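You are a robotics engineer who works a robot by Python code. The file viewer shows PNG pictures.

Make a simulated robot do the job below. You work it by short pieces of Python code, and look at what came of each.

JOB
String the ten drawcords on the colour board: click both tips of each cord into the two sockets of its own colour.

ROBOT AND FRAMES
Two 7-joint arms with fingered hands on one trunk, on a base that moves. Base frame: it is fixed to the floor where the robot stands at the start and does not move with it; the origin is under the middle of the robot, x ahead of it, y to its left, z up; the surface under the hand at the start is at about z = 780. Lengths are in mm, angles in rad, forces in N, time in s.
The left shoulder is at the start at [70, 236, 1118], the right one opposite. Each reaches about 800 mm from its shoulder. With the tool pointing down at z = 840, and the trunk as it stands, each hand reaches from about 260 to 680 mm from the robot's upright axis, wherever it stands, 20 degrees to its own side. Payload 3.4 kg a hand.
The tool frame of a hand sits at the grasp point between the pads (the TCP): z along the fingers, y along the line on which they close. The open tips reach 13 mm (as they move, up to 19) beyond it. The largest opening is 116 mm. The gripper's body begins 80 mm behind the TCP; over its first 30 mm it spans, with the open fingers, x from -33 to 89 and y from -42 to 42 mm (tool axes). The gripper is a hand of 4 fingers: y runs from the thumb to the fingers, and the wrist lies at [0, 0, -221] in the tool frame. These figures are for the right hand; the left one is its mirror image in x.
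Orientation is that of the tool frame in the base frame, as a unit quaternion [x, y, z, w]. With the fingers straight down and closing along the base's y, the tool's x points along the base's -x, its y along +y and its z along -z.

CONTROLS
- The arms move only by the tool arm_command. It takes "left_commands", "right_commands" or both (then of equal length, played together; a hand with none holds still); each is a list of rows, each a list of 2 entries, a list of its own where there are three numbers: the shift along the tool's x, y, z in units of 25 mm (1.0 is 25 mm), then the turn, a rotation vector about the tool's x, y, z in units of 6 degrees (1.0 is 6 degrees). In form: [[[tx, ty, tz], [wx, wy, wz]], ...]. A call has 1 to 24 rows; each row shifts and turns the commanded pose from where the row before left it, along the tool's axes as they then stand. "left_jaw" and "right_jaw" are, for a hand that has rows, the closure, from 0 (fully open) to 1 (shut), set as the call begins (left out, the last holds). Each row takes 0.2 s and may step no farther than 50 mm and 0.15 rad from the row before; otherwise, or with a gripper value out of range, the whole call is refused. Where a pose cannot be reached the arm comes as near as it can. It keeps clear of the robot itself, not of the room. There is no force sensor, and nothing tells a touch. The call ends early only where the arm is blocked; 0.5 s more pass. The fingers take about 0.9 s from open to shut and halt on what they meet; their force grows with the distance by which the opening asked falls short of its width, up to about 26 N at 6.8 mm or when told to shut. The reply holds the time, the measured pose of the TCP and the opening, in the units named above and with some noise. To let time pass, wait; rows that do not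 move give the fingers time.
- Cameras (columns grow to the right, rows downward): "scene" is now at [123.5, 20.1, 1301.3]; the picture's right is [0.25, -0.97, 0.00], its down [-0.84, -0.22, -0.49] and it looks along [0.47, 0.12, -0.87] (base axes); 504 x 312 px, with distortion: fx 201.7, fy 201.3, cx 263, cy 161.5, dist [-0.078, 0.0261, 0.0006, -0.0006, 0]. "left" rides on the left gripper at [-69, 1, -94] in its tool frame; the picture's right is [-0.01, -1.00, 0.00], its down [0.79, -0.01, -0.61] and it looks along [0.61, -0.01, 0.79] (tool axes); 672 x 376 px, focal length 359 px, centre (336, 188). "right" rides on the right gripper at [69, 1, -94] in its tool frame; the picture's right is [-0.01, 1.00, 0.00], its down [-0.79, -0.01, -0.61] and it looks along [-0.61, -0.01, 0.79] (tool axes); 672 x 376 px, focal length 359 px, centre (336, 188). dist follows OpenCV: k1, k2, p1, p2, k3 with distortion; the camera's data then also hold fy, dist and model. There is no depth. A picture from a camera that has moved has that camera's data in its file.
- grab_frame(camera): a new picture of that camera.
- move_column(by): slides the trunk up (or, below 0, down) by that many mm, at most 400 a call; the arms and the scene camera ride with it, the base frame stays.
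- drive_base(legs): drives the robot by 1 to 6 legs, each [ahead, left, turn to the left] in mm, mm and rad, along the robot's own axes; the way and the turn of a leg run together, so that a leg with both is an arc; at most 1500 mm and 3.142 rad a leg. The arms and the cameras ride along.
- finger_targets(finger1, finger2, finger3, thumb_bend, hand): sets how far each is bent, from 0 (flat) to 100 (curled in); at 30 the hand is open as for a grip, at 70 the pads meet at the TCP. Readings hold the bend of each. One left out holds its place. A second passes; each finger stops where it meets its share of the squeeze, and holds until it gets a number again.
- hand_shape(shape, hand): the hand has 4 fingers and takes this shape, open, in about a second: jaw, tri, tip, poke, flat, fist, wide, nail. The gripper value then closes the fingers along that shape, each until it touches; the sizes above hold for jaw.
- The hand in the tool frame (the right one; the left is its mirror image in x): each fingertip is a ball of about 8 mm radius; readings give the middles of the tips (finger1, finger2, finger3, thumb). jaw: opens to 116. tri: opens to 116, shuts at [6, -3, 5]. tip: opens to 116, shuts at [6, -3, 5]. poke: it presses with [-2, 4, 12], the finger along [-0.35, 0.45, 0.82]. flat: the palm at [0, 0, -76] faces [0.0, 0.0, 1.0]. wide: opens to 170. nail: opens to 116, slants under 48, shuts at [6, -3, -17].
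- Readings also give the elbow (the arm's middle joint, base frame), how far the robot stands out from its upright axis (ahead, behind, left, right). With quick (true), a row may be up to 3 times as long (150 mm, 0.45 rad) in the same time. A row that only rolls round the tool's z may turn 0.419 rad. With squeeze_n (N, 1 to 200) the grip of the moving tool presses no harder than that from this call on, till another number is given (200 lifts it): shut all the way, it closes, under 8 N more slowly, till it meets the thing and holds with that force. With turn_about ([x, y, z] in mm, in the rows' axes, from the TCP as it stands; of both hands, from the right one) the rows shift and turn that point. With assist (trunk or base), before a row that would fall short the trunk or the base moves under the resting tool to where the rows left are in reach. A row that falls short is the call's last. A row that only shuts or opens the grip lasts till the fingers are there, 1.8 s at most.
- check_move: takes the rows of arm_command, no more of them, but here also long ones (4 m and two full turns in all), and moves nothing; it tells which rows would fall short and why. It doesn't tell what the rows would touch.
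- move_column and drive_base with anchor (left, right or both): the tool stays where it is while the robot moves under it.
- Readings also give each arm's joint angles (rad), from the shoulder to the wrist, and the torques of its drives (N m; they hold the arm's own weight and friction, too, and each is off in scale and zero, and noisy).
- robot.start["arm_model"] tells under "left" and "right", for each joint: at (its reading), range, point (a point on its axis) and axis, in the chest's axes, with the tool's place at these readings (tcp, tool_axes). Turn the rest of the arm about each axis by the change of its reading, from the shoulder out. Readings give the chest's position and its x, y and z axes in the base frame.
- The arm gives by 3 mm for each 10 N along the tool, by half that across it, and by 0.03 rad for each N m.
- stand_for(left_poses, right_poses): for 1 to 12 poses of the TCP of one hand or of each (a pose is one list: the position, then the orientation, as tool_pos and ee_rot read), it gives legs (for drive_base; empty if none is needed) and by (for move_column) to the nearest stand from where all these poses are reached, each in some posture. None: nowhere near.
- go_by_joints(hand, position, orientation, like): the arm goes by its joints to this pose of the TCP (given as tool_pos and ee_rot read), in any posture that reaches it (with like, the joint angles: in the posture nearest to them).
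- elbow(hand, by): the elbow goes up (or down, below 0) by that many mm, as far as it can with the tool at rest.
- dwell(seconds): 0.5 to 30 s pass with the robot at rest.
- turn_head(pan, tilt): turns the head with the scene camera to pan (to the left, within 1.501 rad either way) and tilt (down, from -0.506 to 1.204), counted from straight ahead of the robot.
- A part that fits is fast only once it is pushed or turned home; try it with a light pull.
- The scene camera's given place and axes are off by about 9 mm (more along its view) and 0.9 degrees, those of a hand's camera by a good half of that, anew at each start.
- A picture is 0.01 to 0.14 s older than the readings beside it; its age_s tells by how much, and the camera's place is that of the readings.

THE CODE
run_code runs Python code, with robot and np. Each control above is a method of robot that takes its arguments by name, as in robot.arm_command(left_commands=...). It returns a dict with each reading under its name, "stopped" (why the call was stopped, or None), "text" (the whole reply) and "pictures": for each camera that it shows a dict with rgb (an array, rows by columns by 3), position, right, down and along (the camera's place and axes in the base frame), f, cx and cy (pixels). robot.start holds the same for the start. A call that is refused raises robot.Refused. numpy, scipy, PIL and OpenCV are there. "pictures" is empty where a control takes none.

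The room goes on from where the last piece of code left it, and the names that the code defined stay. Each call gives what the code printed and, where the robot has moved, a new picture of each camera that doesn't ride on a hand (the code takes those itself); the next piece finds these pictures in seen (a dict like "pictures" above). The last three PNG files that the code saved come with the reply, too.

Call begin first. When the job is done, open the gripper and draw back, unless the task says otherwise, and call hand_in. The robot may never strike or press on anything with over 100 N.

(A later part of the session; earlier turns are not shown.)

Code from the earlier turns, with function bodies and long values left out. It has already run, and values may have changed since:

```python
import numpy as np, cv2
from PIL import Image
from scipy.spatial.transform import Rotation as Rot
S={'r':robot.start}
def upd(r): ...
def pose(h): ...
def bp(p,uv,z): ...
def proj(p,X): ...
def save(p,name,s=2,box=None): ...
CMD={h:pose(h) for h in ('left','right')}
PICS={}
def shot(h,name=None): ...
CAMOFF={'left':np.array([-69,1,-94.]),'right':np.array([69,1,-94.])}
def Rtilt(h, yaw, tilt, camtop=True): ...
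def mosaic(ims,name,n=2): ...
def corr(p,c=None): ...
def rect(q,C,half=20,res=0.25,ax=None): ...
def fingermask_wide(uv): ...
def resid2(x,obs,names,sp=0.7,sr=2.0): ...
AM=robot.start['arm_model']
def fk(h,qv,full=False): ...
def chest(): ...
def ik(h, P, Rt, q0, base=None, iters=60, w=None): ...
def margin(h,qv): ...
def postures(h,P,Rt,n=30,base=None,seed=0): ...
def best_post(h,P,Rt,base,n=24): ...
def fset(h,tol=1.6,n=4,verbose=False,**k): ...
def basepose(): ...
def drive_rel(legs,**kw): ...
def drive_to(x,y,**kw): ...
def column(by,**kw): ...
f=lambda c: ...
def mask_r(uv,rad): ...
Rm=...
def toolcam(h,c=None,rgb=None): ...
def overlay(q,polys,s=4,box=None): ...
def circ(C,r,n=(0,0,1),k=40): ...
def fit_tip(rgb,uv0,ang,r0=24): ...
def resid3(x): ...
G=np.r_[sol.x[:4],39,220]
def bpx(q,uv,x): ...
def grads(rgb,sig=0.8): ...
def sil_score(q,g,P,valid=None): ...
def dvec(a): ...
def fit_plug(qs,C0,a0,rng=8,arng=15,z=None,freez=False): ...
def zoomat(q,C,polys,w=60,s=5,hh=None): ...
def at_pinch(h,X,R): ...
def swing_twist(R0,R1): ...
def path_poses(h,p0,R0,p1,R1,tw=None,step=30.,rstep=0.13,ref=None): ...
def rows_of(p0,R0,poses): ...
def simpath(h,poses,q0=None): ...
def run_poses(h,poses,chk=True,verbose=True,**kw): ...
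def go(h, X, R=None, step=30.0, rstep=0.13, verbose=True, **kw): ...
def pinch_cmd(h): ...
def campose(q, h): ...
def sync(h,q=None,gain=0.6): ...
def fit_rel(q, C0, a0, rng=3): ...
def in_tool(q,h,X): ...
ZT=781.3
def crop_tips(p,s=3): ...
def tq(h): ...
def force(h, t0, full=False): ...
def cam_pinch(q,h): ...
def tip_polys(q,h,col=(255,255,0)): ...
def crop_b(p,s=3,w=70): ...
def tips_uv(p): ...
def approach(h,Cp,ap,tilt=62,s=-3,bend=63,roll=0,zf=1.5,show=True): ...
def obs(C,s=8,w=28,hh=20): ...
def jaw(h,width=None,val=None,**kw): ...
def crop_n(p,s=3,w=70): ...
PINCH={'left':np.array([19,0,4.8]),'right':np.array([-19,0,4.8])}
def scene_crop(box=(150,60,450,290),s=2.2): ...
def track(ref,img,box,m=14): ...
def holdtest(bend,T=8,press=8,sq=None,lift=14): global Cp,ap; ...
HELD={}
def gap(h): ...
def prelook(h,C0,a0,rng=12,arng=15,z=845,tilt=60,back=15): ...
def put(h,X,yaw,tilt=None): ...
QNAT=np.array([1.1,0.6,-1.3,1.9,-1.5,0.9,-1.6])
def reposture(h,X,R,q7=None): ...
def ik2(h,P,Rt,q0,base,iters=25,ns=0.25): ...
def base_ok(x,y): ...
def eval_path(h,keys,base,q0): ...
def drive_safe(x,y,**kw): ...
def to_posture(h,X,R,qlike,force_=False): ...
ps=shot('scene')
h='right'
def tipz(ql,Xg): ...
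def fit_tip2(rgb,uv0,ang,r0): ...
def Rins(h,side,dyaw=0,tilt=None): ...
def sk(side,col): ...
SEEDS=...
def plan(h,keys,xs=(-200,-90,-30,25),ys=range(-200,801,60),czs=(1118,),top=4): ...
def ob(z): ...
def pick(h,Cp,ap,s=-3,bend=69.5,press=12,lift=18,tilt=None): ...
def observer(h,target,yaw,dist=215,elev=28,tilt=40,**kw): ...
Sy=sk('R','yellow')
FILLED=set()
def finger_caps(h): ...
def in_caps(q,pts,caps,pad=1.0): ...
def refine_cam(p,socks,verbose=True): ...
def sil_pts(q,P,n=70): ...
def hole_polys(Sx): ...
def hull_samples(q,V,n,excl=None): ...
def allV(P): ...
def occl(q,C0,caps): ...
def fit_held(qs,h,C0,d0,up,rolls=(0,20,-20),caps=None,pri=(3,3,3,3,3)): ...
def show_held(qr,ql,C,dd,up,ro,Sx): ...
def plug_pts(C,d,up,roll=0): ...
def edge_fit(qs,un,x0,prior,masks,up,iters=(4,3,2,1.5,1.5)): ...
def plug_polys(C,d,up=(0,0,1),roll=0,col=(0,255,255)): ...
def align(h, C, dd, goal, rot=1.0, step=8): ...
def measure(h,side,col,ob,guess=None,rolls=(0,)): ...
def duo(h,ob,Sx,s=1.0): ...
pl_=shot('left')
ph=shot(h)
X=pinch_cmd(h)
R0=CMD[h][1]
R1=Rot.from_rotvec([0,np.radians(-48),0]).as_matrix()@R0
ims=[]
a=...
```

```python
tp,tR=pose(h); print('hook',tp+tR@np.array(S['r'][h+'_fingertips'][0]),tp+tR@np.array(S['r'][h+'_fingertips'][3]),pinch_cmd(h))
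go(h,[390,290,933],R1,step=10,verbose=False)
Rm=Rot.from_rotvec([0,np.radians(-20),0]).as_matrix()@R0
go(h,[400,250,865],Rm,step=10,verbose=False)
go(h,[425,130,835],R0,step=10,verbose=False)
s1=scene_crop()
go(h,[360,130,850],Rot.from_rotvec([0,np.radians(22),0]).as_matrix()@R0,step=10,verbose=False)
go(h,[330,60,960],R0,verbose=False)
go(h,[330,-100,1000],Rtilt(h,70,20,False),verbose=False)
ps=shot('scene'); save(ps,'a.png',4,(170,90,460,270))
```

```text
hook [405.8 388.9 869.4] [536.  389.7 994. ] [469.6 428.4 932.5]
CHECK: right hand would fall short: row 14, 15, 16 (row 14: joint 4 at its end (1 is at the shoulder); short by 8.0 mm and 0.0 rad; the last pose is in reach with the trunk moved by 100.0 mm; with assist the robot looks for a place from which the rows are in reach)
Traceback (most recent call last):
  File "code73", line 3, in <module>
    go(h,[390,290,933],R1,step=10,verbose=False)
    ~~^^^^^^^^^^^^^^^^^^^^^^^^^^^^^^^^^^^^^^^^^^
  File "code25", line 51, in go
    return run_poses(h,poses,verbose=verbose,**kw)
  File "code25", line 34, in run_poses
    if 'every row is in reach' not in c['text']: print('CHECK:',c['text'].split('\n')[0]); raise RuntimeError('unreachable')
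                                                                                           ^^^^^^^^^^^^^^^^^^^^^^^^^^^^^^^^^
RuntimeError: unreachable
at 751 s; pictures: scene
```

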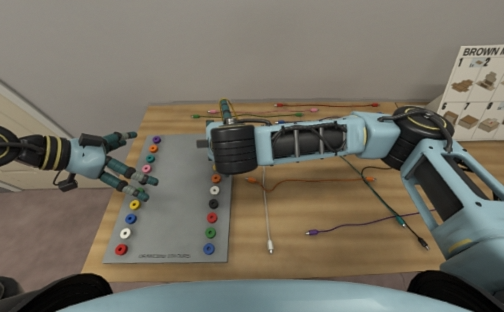

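```python
column(110,anchor='both')
go(h,[430,290,933],R1,step=10,verbose=False)
Rm=Rot.from_rotvec([0,np.radians(-20),0]).as_matrix()@R0
go(h,[420,250,865],Rm,step=10,verbose=False)
go(h,[425,130,835],R0,step=10,verbose=False)
go(h,[360,130,860],Rot.from_rotvec([0,np.radians(22),0]).as_matrix()@R0,step=10,verbose=False)
go(h,[340,60,960],R0,verbose=False)
go(h,[400,-150,1000],Rtilt(h,70,20,False),verbose=False)
ps=shot('scene'); save(ps,'a.png',4,(170,90,460,270))
```

```text
chest [26.3, 299.7, 1228.5] [array([ 0.7, -0.2,  2.5]), array([-2.2, -1.7,  2.9])]
at 771 s; pictures: scene, a.png
```

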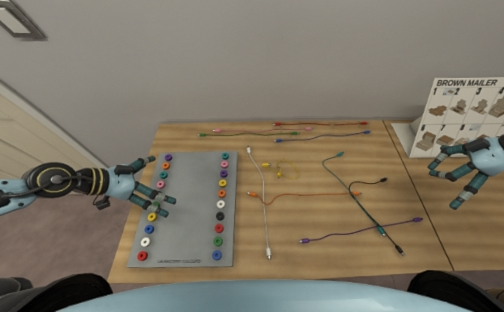

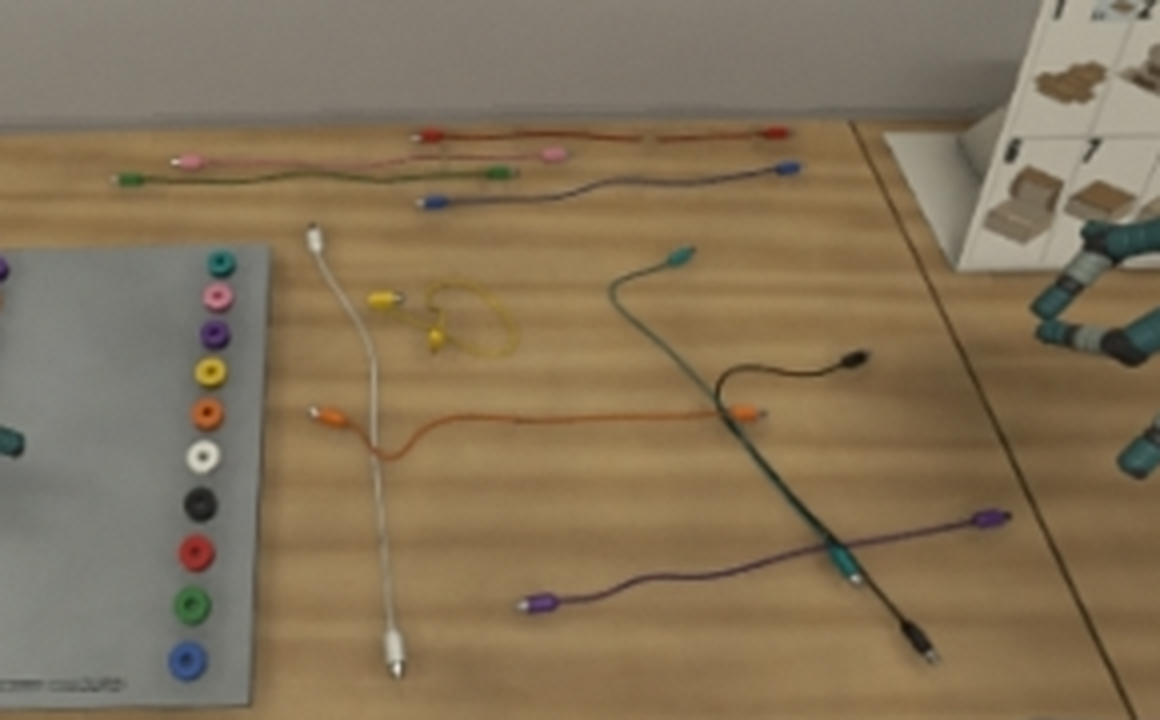

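```python
def topview(h,target,dist=260,yaw=None,tilt=37,name=None,s=2):
    yaw=(50 if h=='right' else -50) if yaw is None else yaw
    R=Rtilt(h,yaw,tilt); sg=1 if h=='left' else -1
    d=np.array([sg*np.sin(np.radians(28)),0,np.cos(np.radians(28))]); P=np.array(target,float)-R@(CAMOFF[h]+d*dist)
    go(h,P+R@PINCH[h],R,verbose=False); p=shot(h,name); sync(h,corr(p),0.7); return p
def mapview(p,C,half=150,res=0.4,z=784):
    q=corr(p); im=rect(q,[C[0],C[1],z],half,res).copy()
    for k in range(int(np.ceil((C[0]-half)/50))*50,int(C[0]+half)+1,50):
        r_=int((C[0]+half-k)/res); cv2.line(im,(0,r_),(8,r_),(255,255,255),1); cv2.putText(im,str(k),(10,r_+4),0,0.4,(255,255,255),1)
    for k in range(int(np.ceil((C[1]-half)/50))*50,int(C[1]+half)+1,50):
        c_=int((C[1]+half-k)/res); cv2.line(im,(c_,0),(c_,8),(255,255,255),1); cv2.putText(im,str(k),(c_-12,20),0,0.4,(255,255,255),1)
    return im
fset(h,finger2=10,finger3=10,n=3)
p=topview(h,[500,260,785],250,60,name='y_top'); Image.fromarray(mapview(p,[500,270],130,0.33)).save('a.png')
```

```text
at 781 s; pictures: scene, a.png
```

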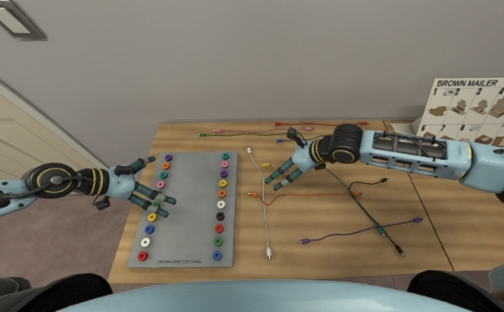

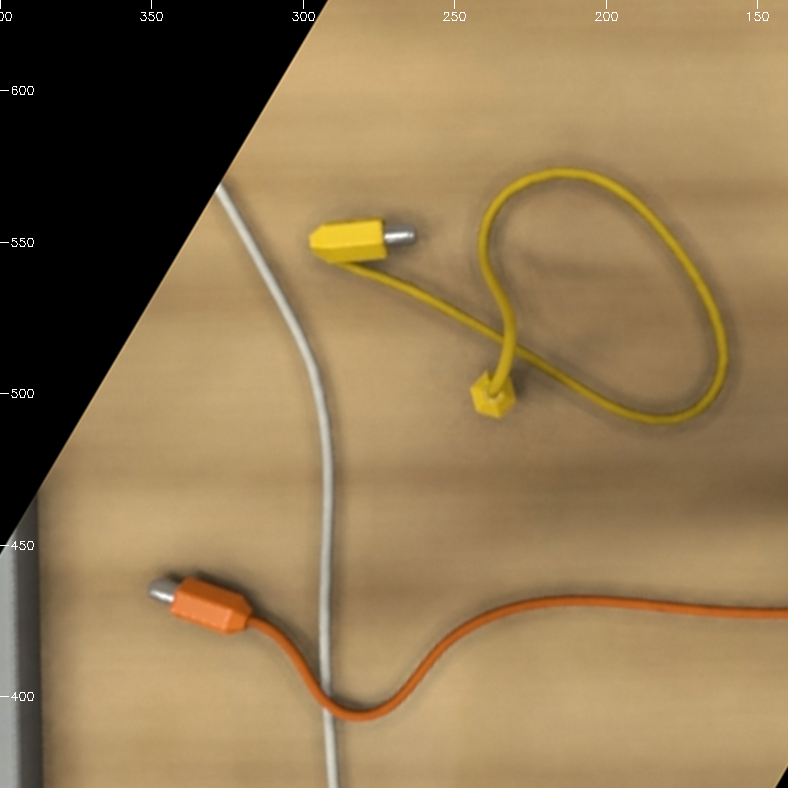

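```python
qt=corr(PICS['y_top']); uv=proj(qt,[499.5,237,784])[0]; Cs=bp(qt,uv,810); Cs[2]=ZT+19.7; print(Cs)
fset(h,finger2=60,finger3=60)
Rs=Rtilt(h,0,22,False)
go(h,[440,237,900],Rs)
go(h,[455,Cs[1],815],Rs,step=20)
p=shot(h); q=corr(p); sync(h,q,0.7)
up=np.array([-1,0,0.])
C,dd,ro,scv=fit_held([q,qt],h,Cs,np.array([0,0,-1.]),up,(0,20,-20),caps=[]); print(C,np.degrees(dd[:2]),ro,scv)
Image.fromarray(np.hstack([zoomat(q,C,plug_polys(C,dd,up,ro),80,4,70)[::-1,::-1],zoomat(qt,C,plug_polys(C,dd,up,ro),35,8,35)])).save('a.png')
```

```text
[497.8 235.9 801. ]
right pinch at [438.9 237.2 896.3] err [-1.1  0.2 -3.6] rot [1.6 5.7 2.3] q [1.69, 0.44, -2.14, 2.15, 0.96, -1.17, 0.34]
right pinch at [454.5 237.8 813.5] err [-0.5  1.9 -1.4] rot [2.  5.7 0.4] q [1.5, 0.35, -2.23, 1.92, 0.79, -1.05, 0.36]
[498.7 236.5 799.9] [2.8 0.9] 15.732976433096228 3.6530314938335087
at 790 s; pictures: scene, a.png
```

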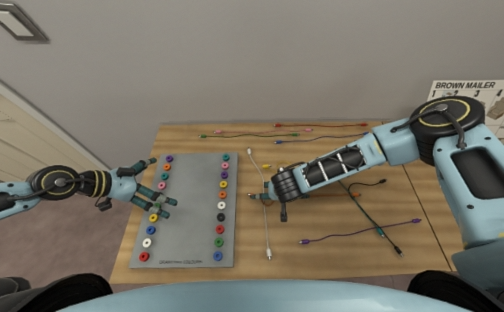

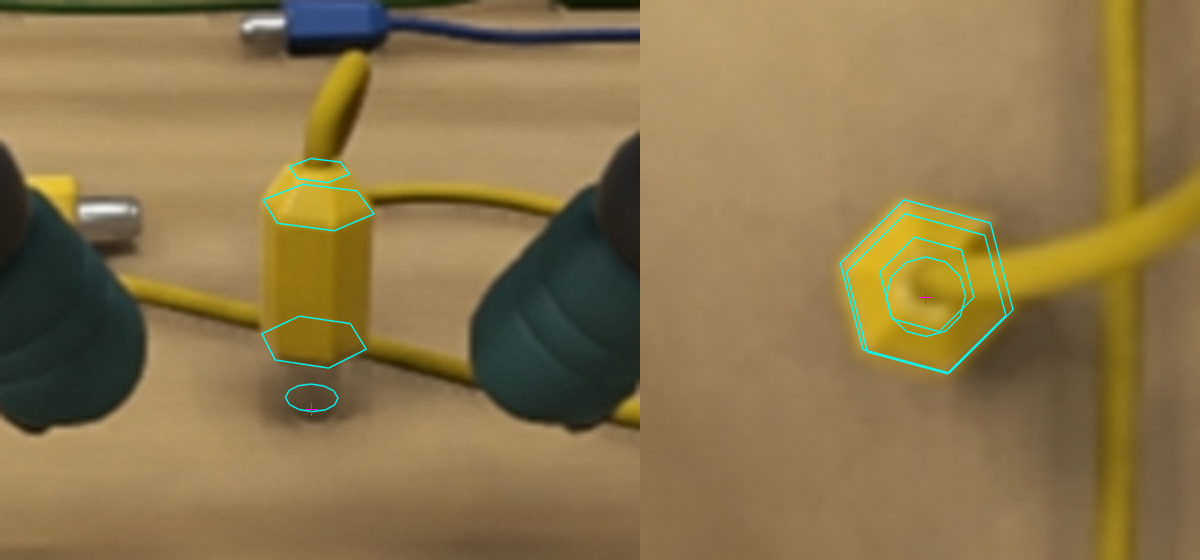

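```python
Cs=np.array([498.6,236.5,800.3])
X=Cs+[0,0,4.5]
go(h,X+[-15,0,2],Rs,step=10,verbose=False); p=shot(h); q=corr(p); sync(h,q,0.6)
go(h,X,Rs,step=5,verbose=False); p=shot(h); q=corr(p); pc=cam_pinch(q,h)
C,dd,ro,scv=fit_held([q,qt],h,Cs,np.array([0,0,-1.]),up,(15,),caps=[]); print(C,np.degrees(dd[:2]),ro,'pinch',pc,pose(h)[0]+pose(h)[1]@PINCH[h])
X=X+[0,(C-pc)[1],0]; go(h,X,Rs,verbose=False)
ims=[crop_b(shot(h))]
upd(robot.finger_targets(hand=h,finger2=64,finger3=64)); ims.append(crop_b(shot(h)))
upd(robot.finger_targets(hand=h,finger2=71,finger3=71)); upd(robot.dwell(seconds=1)); ims.append(crop_b(shot(h))); print(gap(h))
go(h,X+[0,0,30],Rs,step=10,verbose=False); ims.append(crop_b(shot(h))); print(gap(h),S['r'][h+'_fingertips'][1:3])
mosaic([i[::-1,::-1] for i in ims],'a.png',4)
```

```text
[498.7 236.  800.7] [3.3 0.5] 13.46865202722578 pinch [499.3 236.4 805.4] [499.1 236.2 804.5]
24.2
24.2 [[-19.0, 12.0, 5.0], [-18.8, -12.2, 6.4]]
at 797 s; pictures: scene, a.png
```

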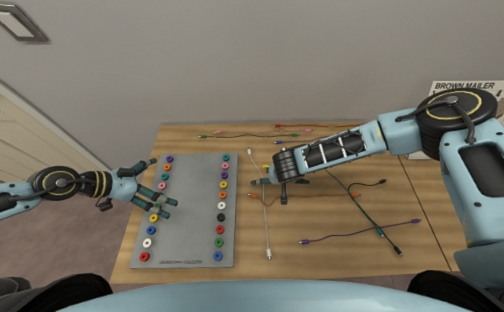

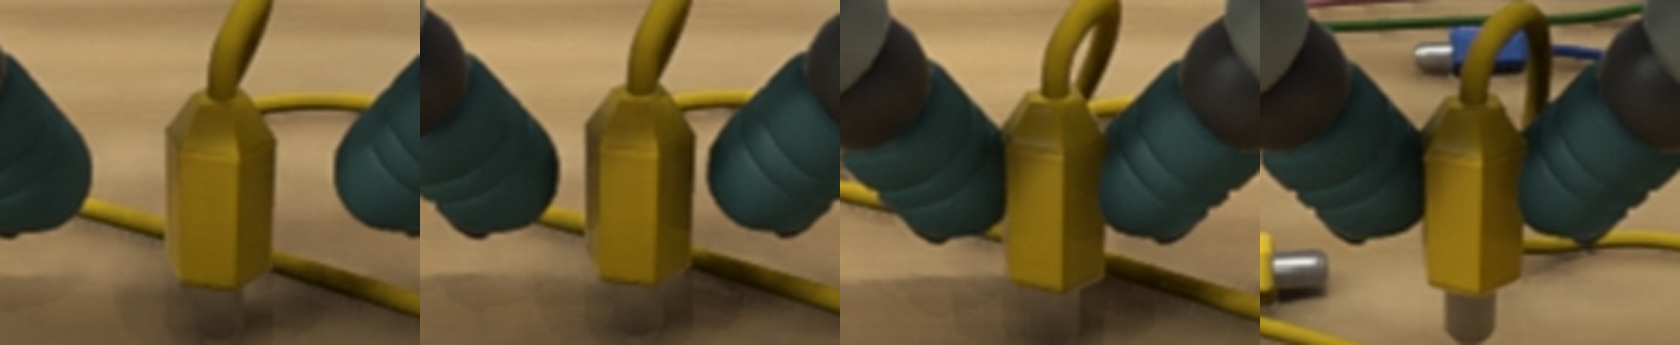

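```python
HELD[h]={}
go(h,[490,300,870],Rtilt(h,45,22,False),step=20,verbose=False)
go(h,Sy+[0,0,50],Rins(h,'R',tilt=68),step=20)
observer('left',Sy+[0,0,10],-55)
C,dd,ro,up,(qr,ql)=measure(h,'R','yellow','left',rolls=(30,10,50))
Image.fromarray(show_held(qr,ql,C,dd,up,ro,Sy)).save('b.png')
align(h,C,dd,Sy+[0,0,3])
C,dd,ro,up,(qr,ql)=measure(h,'R','yellow','left')
a=show_held(qr,ql,C,dd,up,ro,Sy); b=np.hstack([zoomat(q,C+[0,0,-10],[],w,s,hh)[::-1,::-1] for q,w,s,hh in ((qr,50,4,81),(ql,33,6,54))])
Image.fromarray(np.hstack([a,b])).save('a.png')
```

```text
right pinch at [467.5 435.4 850.9] err [ 1.4  2.4 -4.4] rot [0.3 1.8 1.7] q [1.43, 0.05, -1.99, 1.3, 1.7, -0.76, -1.96]
left pinch at [425.8 496.  909.6] err [-1.7  0.3 -0.2] rot [ 0.8 -3.5  5.3] q [0.74, 1.52, -1.33, 2.26, -1.82, 0.46, 1.3]
C-pinch [ 0.5 -0.8 -2.7] dir [-3.9 -2.5] roll 37 tip-hole [ 1.3 -0.7 24.5] 2.41 gap 24.2
C-pinch [-0.3 -0.7 -4.8] dir [4.1 0.6] roll 28 tip-hole [0.3 0.3 2.8] 3.09 gap 24.2
at 803 s; pictures: scene, b.png, a.png
```

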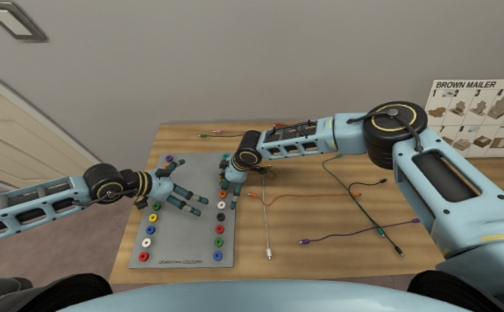

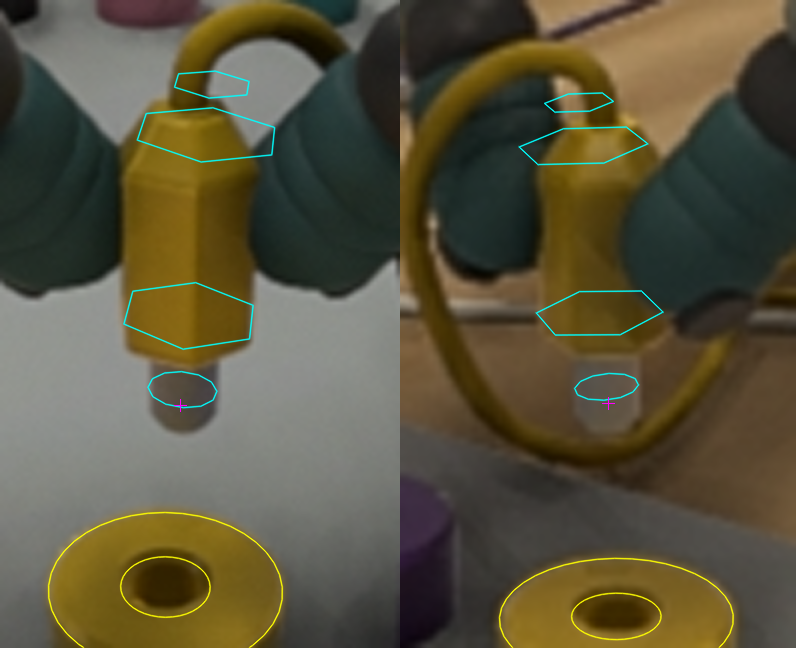

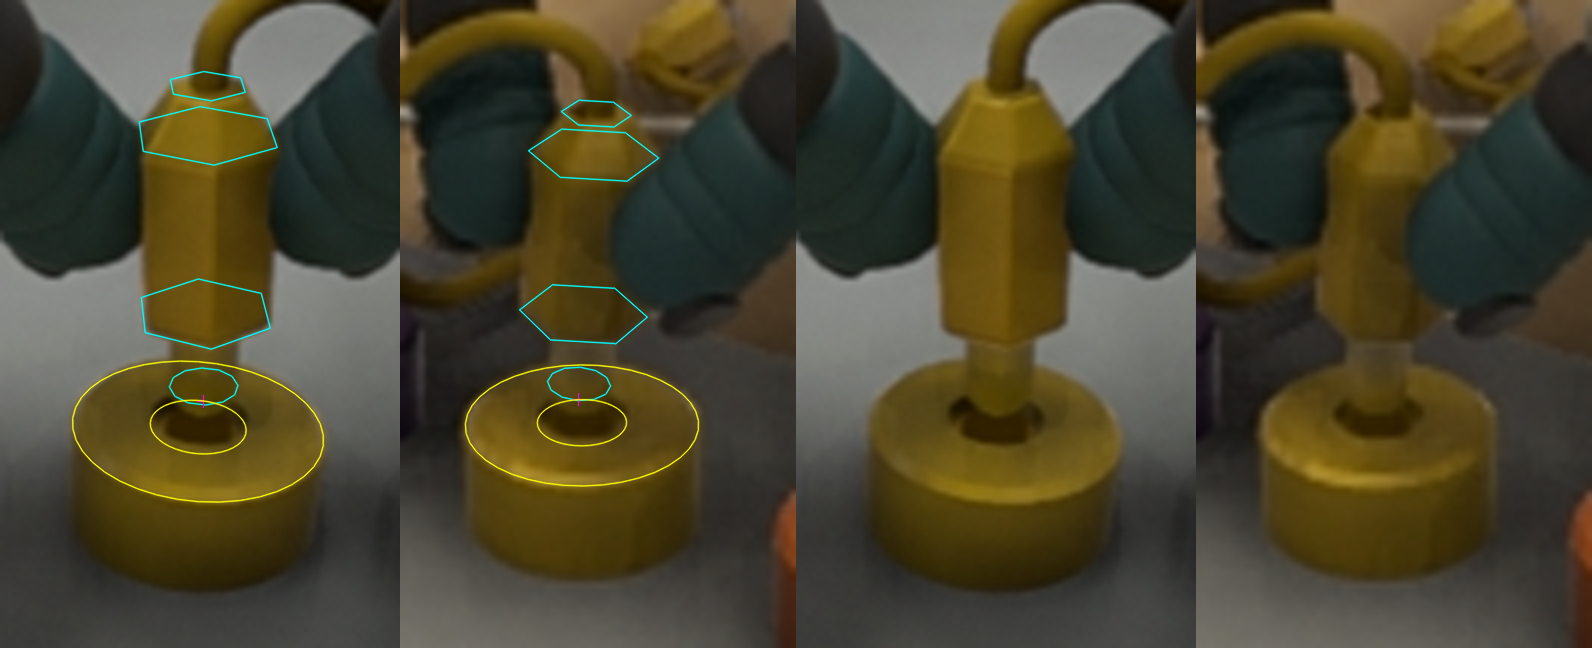

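```python
align(h,C,dd,Sy+[0,0,2.5])
C,dd,ro,up,(qr,ql)=measure(h,'R','yellow','left')
align(h,C,dd,Sy+[0,0,1.5],rot=0.5)
X=pinch_cmd(h); t0=tq(h); ims=[]
for dz in range(1,17):
    go(h,X+[0,0,-dz],verbose=False,step=3); F=force(h,t0,True); print(dz,F,round(force(h,t0),1),round(gap(h),1))
    if dz in (3,6,9,11,13,15) or F[2]>12: ims.append(duo(h,'left',Sy))
    if F[2]>12 or gap(h)<21: break
mosaic(ims,'a.png',3)
```

```text
C-pinch [-0.5 -0.7 -4.8] dir [-0.5 -0. ] roll 28 tip-hole [ 0.2 -1.   2. ] 3.08 gap 24.2
1 [-0.6 -0.3  1. ] 0.4 22.7
2 [ 0.3  1.1 -0.2] 1.3 22.7
3 [-0.3  0.1  1.7] 1.7 22.7
4 [0.3 0.5 2. ] 2.7 22.7
5 [0.1 0.5 2.7] 3.4 22.7
6 [ 0.2 -0.   3.6] 3.6 22.7
7 [0.3 0.3 3.1] 3.5 22.7
8 [-0.4 -0.2  5.6] 5.2 22.7
9 [-0.8  0.1  6.1] 5.9 22.7
10 [0.5 1.2 5.7] 7.4 22.7
11 [-0.3 -0.   7.9] 7.7 22.7
12 [-0.6 -0.4  9.7] 9.0 22.7
13 [0.3 0.8 7. ] 8.2 22.7
14 [ 0.1 -0.4  7.8] 7.4 22.7
15 [0.1 0.2 7.6] 8.0 22.7
16 [0.7 0.4 8.3] 9.2 22.7
at 812 s; pictures: scene, a.png
```

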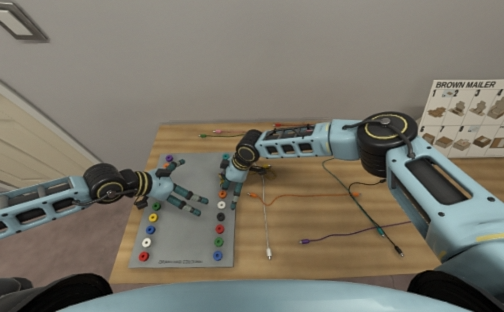

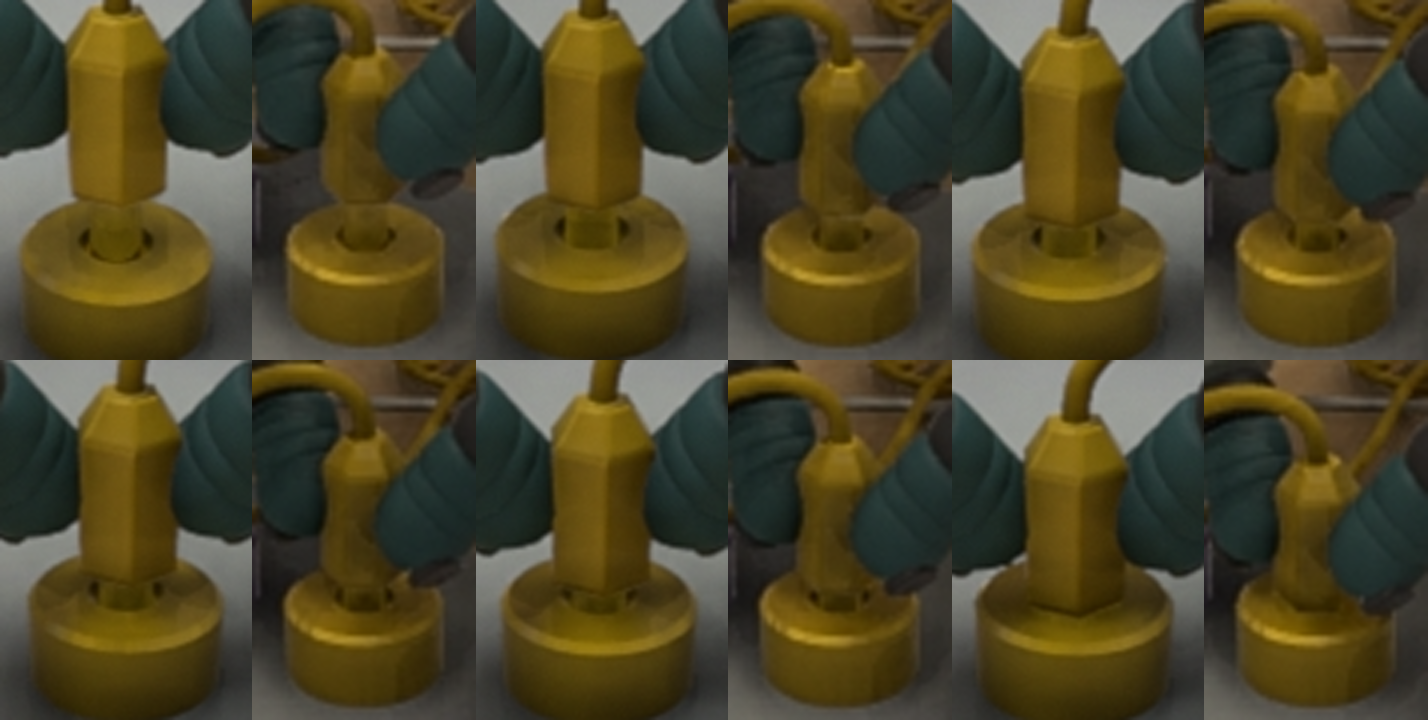

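```python
ims=[]
for dz in (17,18,19):
    go(h,X+[0,0,-dz],verbose=False,step=3); F=force(h,t0,True); print(dz,F,round(force(h,t0),1),round(gap(h),1))
    if F[2]>13: break
ims.append(duo(h,'left',Sy))
for dz in (15,13,11,10,9,8):
    go(h,X+[0,0,-dz],verbose=False,step=3); F=force(h,t0,True); print(dz,F,round(force(h,t0),1),round(gap(h),1))
    if force(h,t0)<-3: break
ims.append(duo(h,'left',Sy))
go(h,X+[0,0,-12],verbose=False,step=3)
fset(h,finger2=63,finger3=63,n=1,verbose=True); ims.append(duo(h,'left',Sy))
mosaic(ims,'a.png',3)
pl_=shot('left'); Image.fromarray(pl_['rgb'][::-1,::-1]).resize((1008,564)).save('b.png')
```

```text
17 [1.3 0.9 7.9] 9.6 21.1
18 [0.2 0.8 9.5] 10.6 21.1
19 [ 1.8  1.4 12.7] 15.3 21.1
15 [0.3 3.7 2. ] 6.6 23.7
13 [ 0.3  3.4 -0.1] 4.2 24.6
11 [ 0.   3.1 -6.1] -2.3 24.6
10 [ 0.9  2.9 -8.2] -4.3 24.6
right {'finger2': 63, 'finger3': 63} calls 1 [[18.4, 90.2, -9.9], [-17.8, 18.8, 4.7], [-18.9, -18.5, 4.7], [19.4, -90.1, -10.1]] [2.0, 63.0, 62.0, 3.0]
at 817 s; pictures: scene, a.png, b.png
```

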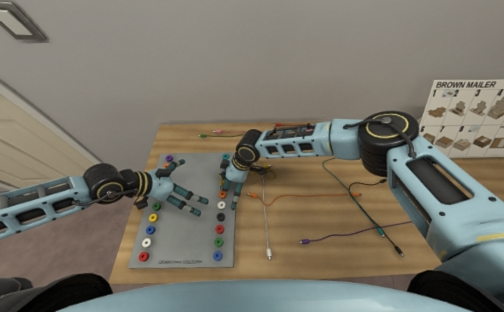

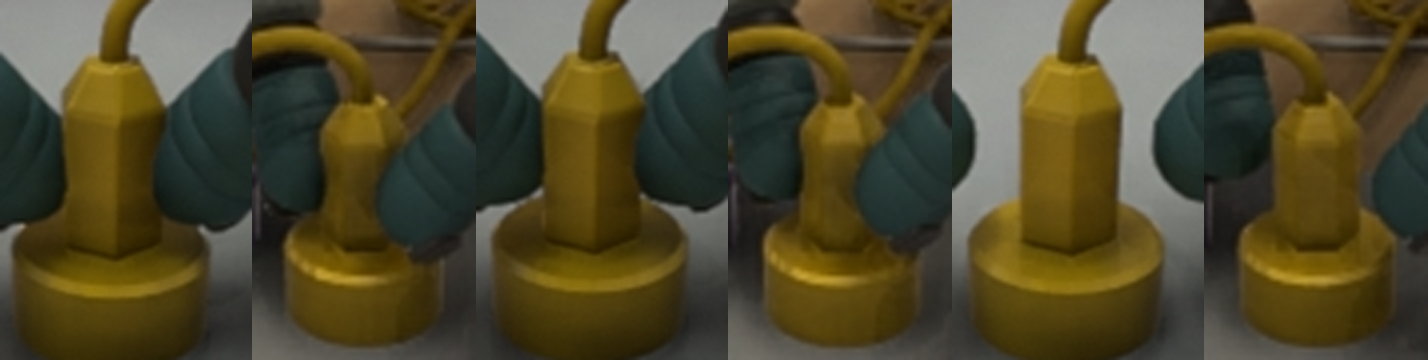

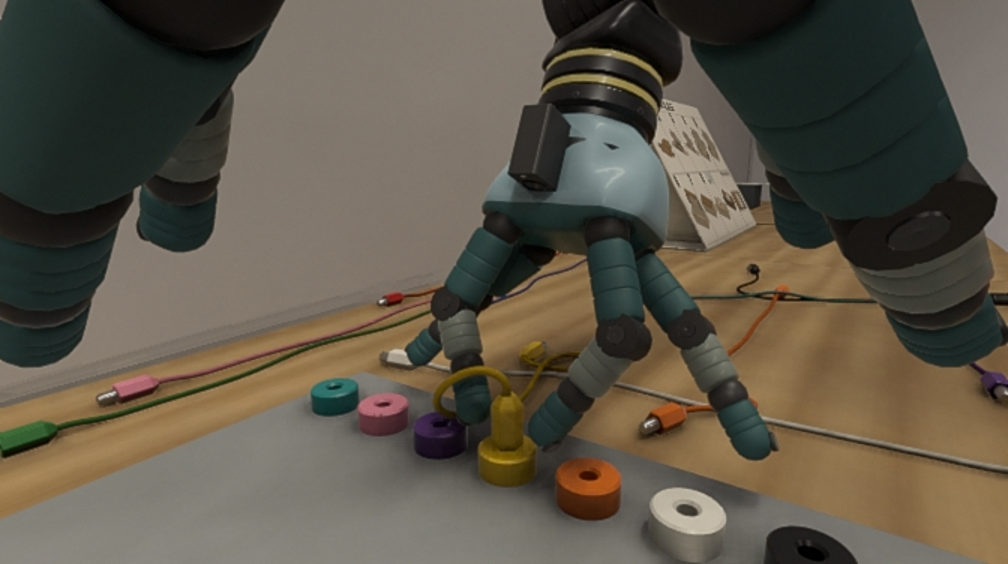

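```python
FILLED.add(('R',6))
def retreat(h,side):
    o=dvec(G[3]+np.pi/2)*(-1 if side=='R' else 1); X=pinch_cmd(h)
    go(h,X+o*14+[0,0,10],step=6,verbose=False); go(h,X+o*40+[0,0,45],step=12,verbose=False); go(h,X+o*60+[0,0,130],step=25,verbose=False)
retreat(h,'R')
a=shot('left')['rgb'][::-1,::-1]; Image.fromarray(a).resize((1008,564)).save('a.png')
# board edges
q=corr(PICS['b9']); cs=[bp(q,uv,793.3) for uv in ((71,110),(249,369),(601,168))]; print(cs)
q=corr(PICS['rb0']); print(bp(q,(594,62),793.3)); q=corr(PICS['rb7']); print(bp(q,(85,198),793.3),bp(q,(611,17),793.3))
for hd in (91,65):
  for xl in (300,450):
    print('heading',hd,'x',xl)
    keys=[([xl,360,850],Rtilt('left',hd,60)),([xl,378,790],Rtilt('left',hd,72)),([xl,400,900],Rtilt('left',hd,60)),([xl,450,920],Rins('left','L',tilt=52))]
    pl=plan('left',keys,xs=(-200,-90,25),ys=range(-180,421,80),czs=(1118,1300),top=3)
```

```text
[array([201.7, 692.4, 793.3]), array([207.3, 385.2, 793.3]), array([612.3, 390.7, 793.3])]
[612.7 392.1 793.3]
[203.6 384.2 793.3] [605.4 700.8 793.3]
heading 91 x 300
  0.18 base(-90,-20) cz 1300 [1.2, 0.6, -2.1, 1.5, -2.3, 1.8, 1.3]
  0.09 base(-90,60) cz 1300 [1.2, 0.4, -2.2, 1.4, -2.1, 1.9, 1.4]
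  0.04 base(-90,140) cz 1300 [1.2, 0.1, -2.2, 1.3, -2.0, 1.9, 1.4]
heading 91 x 450
  0.12 base(25,60) cz 1300 [1.2, 0.3, -2.1, 1.3, -2.1, 1.8, 1.3]
  0.06 base(-90,60) cz 1118 [1.6, 0.3, -2.1, 1.2, -2.0, 1.9, 0.9]
  0.03 base(25,60) cz 1118 [1.8, 0.5, -2.3, 1.8, -1.8, 2.0, 1.3]
heading 65 x 300
  0.16 base(-90,60) cz 1300 [1.2, 0.5, -2.3, 1.8, -2.5, 1.8, 1.3]
  0.11 base(-200,60) cz 1300 [1.2, 0.4, -2.2, 1.4, -2.5, 1.6, 1.0]
  0.10 base(-90,-20) cz 1300 [1.2, 0.8, -2.3, 1.8, -2.7, 1.7, 1.2]
heading 65 x 450
  0.21 base(25,60) cz 1300 [1.2, 0.5, -2.3, 1.6, -2.5, 1.8, 1.2]
  0.17 base(-90,60) cz 1118 [1.6, 0.6, -2.1, 1.7, -2.3, 1.8, 0.8]
  0.14 base(25,140) cz 1300 [1.2, 0.2, -2.3, 1.5, -2.3, 1.8, 1.2]
at 821 s; pictures: scene, a.png
```

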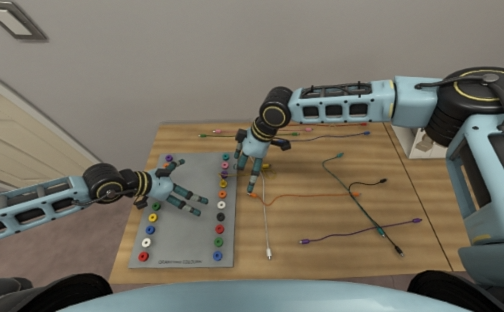

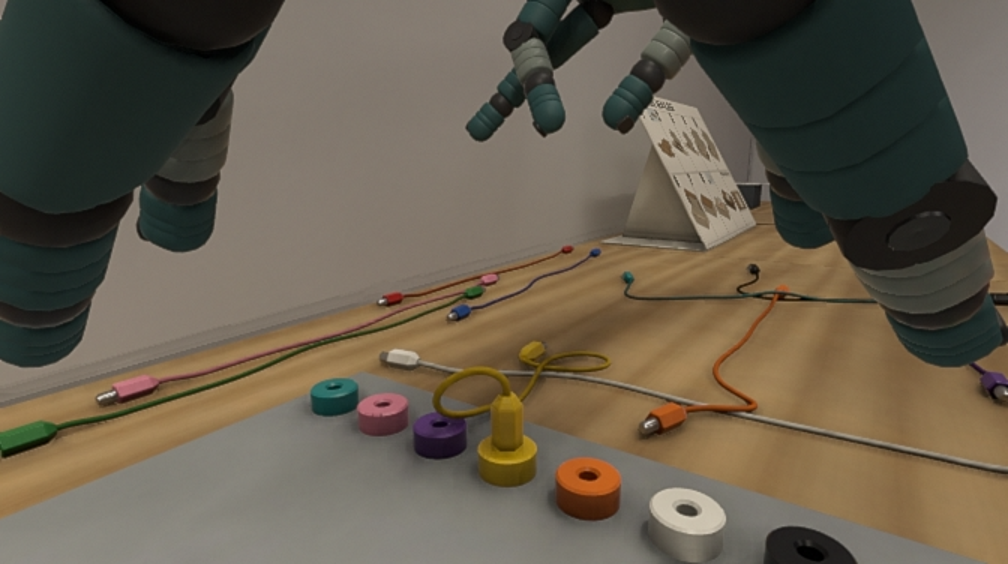

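```python
go('left',[430,620,1000],verbose=False)
keys=[([552,240,850],Rtilt(h,90,60)),([552,265,790],Rtilt(h,90,66)),([480,120,810],Rtilt(h,90,66))]
pl=plan(h,keys,xs=(-90,25),ys=range(120,421,60),czs=(1118,1228),top=4)
keys=[([480,170,850],Rtilt('left',-90,60)),([480,140,802],Rtilt('left',-90,62))]
pl2=plan('left',keys,xs=(-90,25),ys=range(120,421,60),czs=(1118,1228),top=4)
print(S['r']['right_joint angles'],S['r']['left_joint angles'],basepose())
```

```text
0.59 base(25,180) cz 1118 [1.0, 0.4, -1.2, 1.3, 2.0, -0.9, 0.5]
  0.55 base(25,240) cz 1118 [1.0, 0.6, -1.2, 1.4, 2.1, -1.0, 0.4]
  0.54 base(25,300) cz 1118 [0.9, 0.7, -1.0, 1.4, 2.0, -1.1, 0.3]
  0.53 base(25,360) cz 1118 [0.8, 0.8, -0.9, 1.4, 2.0, -1.2, 0.2]
  0.83 base(25,120) cz 1228 [0.6, 0.7, -1.0, 1.5, 1.9, -0.9, 0.2]
  0.80 base(25,120) cz 1118 [0.9, 0.9, -1.2, 1.8, 2.1, -0.9, 0.4]
  0.79 base(25,180) cz 1228 [0.8, 0.6, -1.3, 1.5, 2.0, -0.7, 0.3]
  0.71 base(25,180) cz 1118 [0.9, 0.7, -1.2, 1.8, 1.9, -0.8, 0.6]
[1.649, 0.363, -1.906, 1.681, 1.763, -0.86, -1.937] [0.895, 1.876, -1.251, 2.136, -0.937, 0.71, 0.508] [ 21.3 294.4  -0. ]
at 823 s; pictures: scene
```

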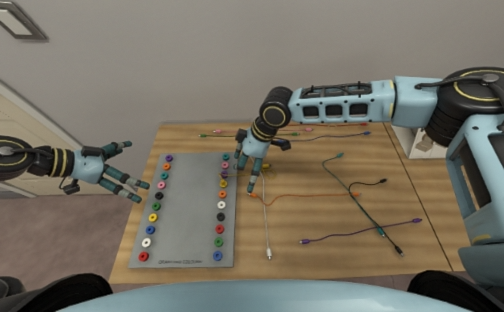

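```python
import inspect
p=shot('scene'); save(p,'a.png',2.5)
print(S['r']['text'])
```

```text
clock: 822.6
left_tool_pos: [418.0, 635.2, 989.3]
left_ee_rot: [0.834, -0.433, 0.305, 0.156]
left_gripper_width: 166.5
left_shape: fingers
left_bend: [1.0, 15.0, 15.0, 5.0]
left_fingertips: [[-19.4, 91.1, -9.4], [18.9, 80.3, -2.6], [19.4, -80.1, -1.9], [-19.3, -91.1, -9.5]]
left_joint angles: [0.895, 1.876, -1.251, 2.136, -0.937, 0.71, 0.508]
left_joint torques: [2.62, 6.59, 8.21, -0.47, 0.37, -0.16, -0.02]
left_elbow: [52.9, 803.8, 1273.8]
right_tool_pos: [464.5, 353.0, 947.1]
right_ee_rot: [0.697, -0.686, -0.147, -0.145]
right_gripper_width: 165.8
right_shape: fingers
right_bend: [2.0, 63.0, 63.0, 3.0]
right_fingertips: [[18.4, 90.2, -9.9], [-19.1, 17.7, 5.1], [-19.0, -17.9, 5.1], [19.4, -90.1, -10.1]]
right_joint angles: [1.649, 0.363, -1.906, 1.681, 1.763, -0.86, -1.937]
right_joint torques: [13.18, 1.04, 7.17, -0.55, 0.02, 0.28, -0.04]
right_elbow: [358.4, -10.2, 1242.9]
left joints allow a turn about the tool's z of: [3.665, -3.84]
trunk travel left (down, up): [-737.0, 203.0]
robot x, y, heading: [21.3, 294.4, -0.001]
stands out: [544.0, 263.0, 567.0, 373.0]
chest position: [26.4, 300.7, 1230.3]
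chest axes: [[1.0, -0.0005, -0.0021], [0.0005, 1.0, -0.0014], [0.0021, 0.0014, 1.0]]
head pan, tilt: [0.002, 1.002]
at 823 s; pictures: a.png
```

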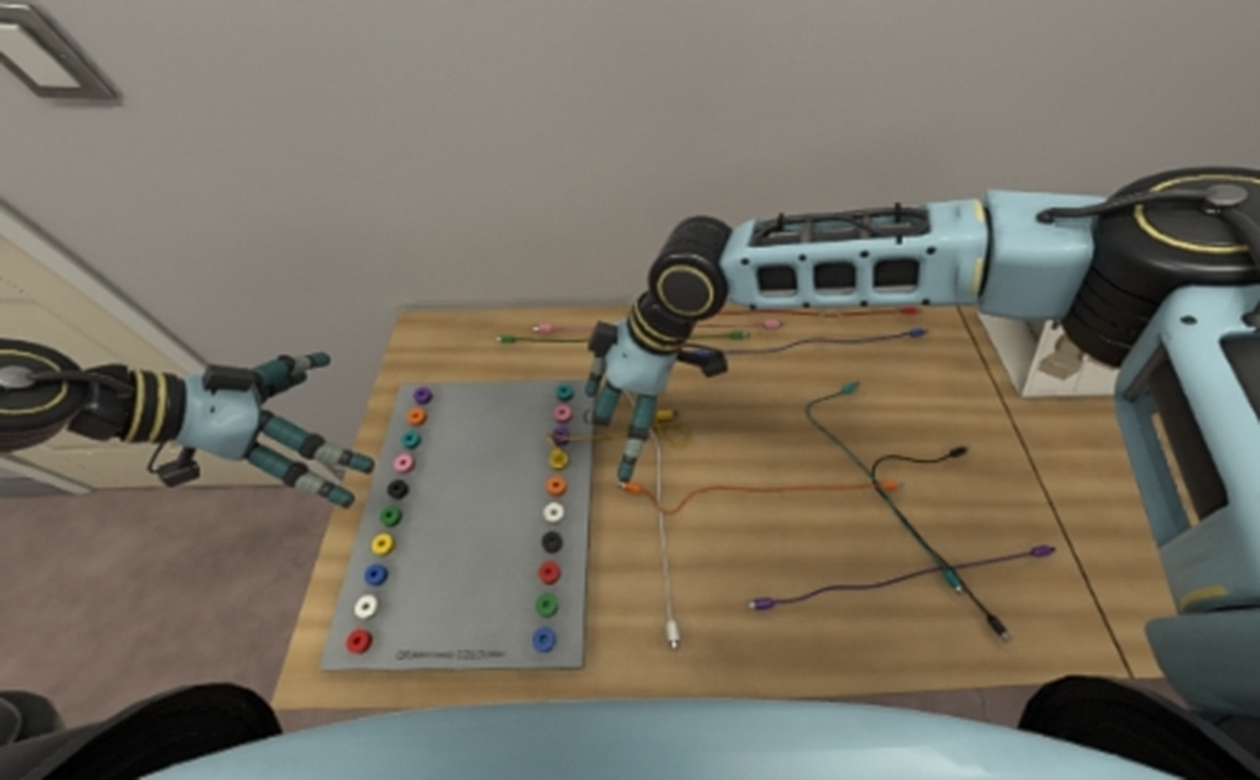

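```python
PAIR={'left':'B','right':'B'}
def usepair(h,p):
    PAIR[h]=p; PINCH[h]=np.array([19.*(1 if (h=='right')==(p=='A') else -1),0,4.8])
IDX={'A':(0,3),'B':(1,2)}; NAMES={'A':('finger1','thumb_bend'),'B':('finger2','finger3')}
def gap(h):
    T=S['r'][h+'_fingertips']; i,j=IDX[PAIR[h]]; return T[i][1]-T[j][1]
def pair(h,b,p=None):
    return upd(robot.finger_targets(hand=h,**{k:b for k in NAMES[p or PAIR[h]]}))
print(AM['right']['range'],SEEDS,QNAT)
import time
usepair('right','A'); usepair('left','B')
t0=time.time()
for hd in (90,60,30):
    print('right present heading',hd)
    keys=[([550,267,790],Rtilt('right',90,-15)),([530,300,930],Rtilt('right',90,20)),([480,450,1000],Rtilt('right',hd,75))]
    pl=plan('right',keys,xs=(25,),ys=(240,300,360,420),czs=(1118,1230),top=3)
for hd in (60,30,0):
    print('left take heading',hd)
    keys=[([480,450,1020],Rtilt('left',hd,0)),([460,470,1080],Rtilt('left',-45,0)),(sk('L','yellow')+[0,0,15],Rtilt('left',-45,0))]
    pl=plan('left',keys,xs=(25,),ys=(240,300,360,420),czs=(1118,1230,1330),top=3)
print(time.time()-t0)
```

```text
[[-1.15192, 2.96706], [-0.40143, 2.56563], [-2.56563, 2.56563], [0.03491, 2.51327], [-2.86234, 2.86234], [-2.00713, 2.00713], [-3.00197, 3.00197]] [(-1.5, 0.9, -1.8), (-1.5, 0.9, 1.2), (1.7, -1, 0.2), (1.7, -1, -2.2), (1.7, -1, 2.2), (0.2, -0.8, 2.3), (0.2, -0.8, -2.3), (0.2, -0.8, 0.0), (-2.4, 0.9, 0.0), (2.4, 0.9, 0.0)] [ 1.1  0.6 -1.3  1.9 -1.5  0.9 -1.6]
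right present heading 90
  0.62 base(25,420) cz 1230 [1.2, 0.4, -1.7, 1.1, 1.2, -1.4, 0.9]
  0.51 base(25,420) cz 1118 [1.5, 0.4, -1.8, 1.4, 1.4, -1.5, 1.0]
  0.50 base(25,360) cz 1118 [1.5, 0.3, -1.8, 1.3, 1.5, -1.5, 1.0]
right present heading 60
  0.62 base(25,420) cz 1230 [1.3, 0.3, -1.9, 1.1, 1.4, -1.3, 0.9]
  0.49 base(25,360) cz 1230 [1.3, 0.1, -1.9, 1.0, 1.4, -1.3, 1.0]
  0.47 base(25,300) cz 1118 [1.5, 0.1, -1.8, 1.1, 1.5, -1.5, 1.0]
right present heading 30
  0.35 base(25,420) cz 1230 [1.2, 0.4, -1.7, 1.1, 1.2, -1.4, 0.9]
  0.34 base(25,360) cz 1230 [1.2, 0.2, -1.7, 1.0, 1.2, -1.4, 0.9]
  0.27 base(25,360) cz 1118 [1.4, 0.3, -1.7, 1.3, 1.3, -1.6, 1.0]
left take heading 60
  0.48 base(25,420) cz 1330 [1.4, 0.4, -1.6, 1.6, -1.7, 1.5, 0.7]
  0.48 base(25,300) cz 1330 [1.7, 0.7, -2.0, 1.8, 1.6, -1.2, -2.6]
  0.47 base(25,360) cz 1330 [1.4, 0.6, -1.6, 1.7, -1.7, 1.5, 0.6]
left take heading 30
  0.47 base(25,420) cz 1330 [1.4, 0.4, -1.6, 1.5, -1.7, 1.5, 0.1]
  0.45 base(25,360) cz 1330 [1.4, 0.6, -1.6, 1.7, -1.8, 1.5, 0.1]
  0.44 base(25,300) cz 1330 [1.3, 0.7, -1.5, 1.7, -1.8, 1.5, -0.0]
left take heading 0
  0.45 base(25,420) cz 1330 [1.4, 0.3, -1.6, 1.5, -1.7, 1.5, -0.4]
  0.44 base(25,300) cz 1330 [1.3, 0.7, -1.5, 1.7, 1.4, -1.5, 2.6]
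  0.44 base(25,360) cz 1330 [1.4, 0.5, -1.6, 1.6, -1.8, 1.5, -0.5]
20.084583282470703
at 823 s; pictures: none, as the robot has not moved
```

```python
drive_safe(25,390)
h='right'
go(h,[520,330,960],Rtilt(h,90,-10))
fset(h,finger1=55,thumb_bend=55,finger2=2,finger3=2,verbose=True)
go(h,[550,270,870],Rtilt(h,90,-10))
p=shot(h); q=corr(p); sync(h,q,0.8)
C,a,scv=fit_plug([q],np.array([550,283,ZT+6]),-90,14,20); print(C,a,scv)
Image.fromarray(overlay(q,plug_polys(C,dvec(np.radians(a))),2)).save('a.png')
```

```text
base [25.8, 397.0, 0.007] cmd-meas [array([3. , 9.1, 1.5]), array([ 2.2, 10.3,  0.7])]
right pinch at [517.2 318.6 958.1] err [ -2.9 -11.4  -1.9] rot [ 1.8  5.  -7.5] q [1.96, 0.25, -2.22, 1.52, 1.93, -1.24, 1.08]
right {'finger1': 55, 'thumb_bend': 55, 'finger2': 2, 'finger3': 2} calls 3 [[18.8, 30.2, 5.0], [-18.9, 90.2, -10.0], [-19.5, -91.2, -10.1], [18.7, -30.1, 5.3]] [55.0, 3.0, 1.0, 55.0]
right pinch at [546.5 257.9 867.4] err [ -3.6 -12.1  -2.6] rot [ 1.8 -0.6 -7. ] q [1.69, 0.37, -2.18, 1.39, 1.7, -1.18, 0.98]
[542.3 302.7 787.3] -95.32557682321594 2.416825456108012
at 836 s; pictures: scene, a.png
```

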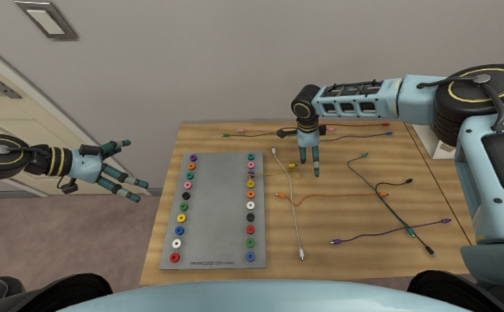

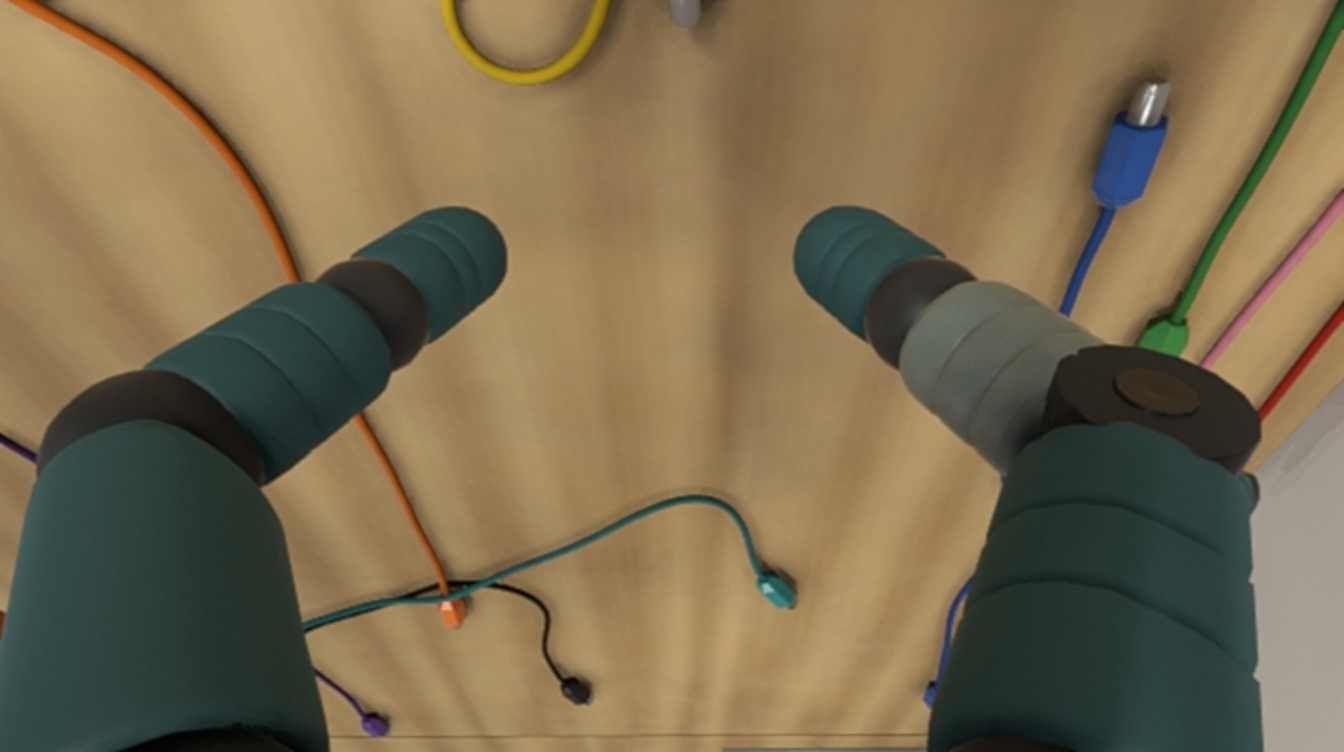

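```python
def resync(hs=('left','right'),n=4):
    acc={h:[] for h in hs}
    for i in range(n):
        p=shot('scene')
        for h in hs: acc[h].append(pose(h))
    for h in hs:
        CMD[h]=(np.mean([a for a,b in acc[h]],0),Rot.from_matrix([b for a,b in acc[h]]).mean().as_matrix())
    return {h:np.std([a for a,b in acc[h]],0) for h in hs}
print(resync())
p=topview(h,[550,280,787],175,90,-10); q=corr(p)
C,a,scv=fit_plug([q],np.array([550,283,ZT+6]),-90,14,20); print(C,a,scv,pinch_cmd(h))
Image.fromarray(overlay(q,plug_polys(C,dvec(np.radians(a))),2)).save('a.png')
```

```text
{'left': array([0., 0., 0.]), 'right': array([0., 0., 0.])}
[549.1 282.8 787.3] -84.55326117395983 3.87848332094561 [549.4 322.  835.6]
at 837 s; pictures: scene, a.png
```

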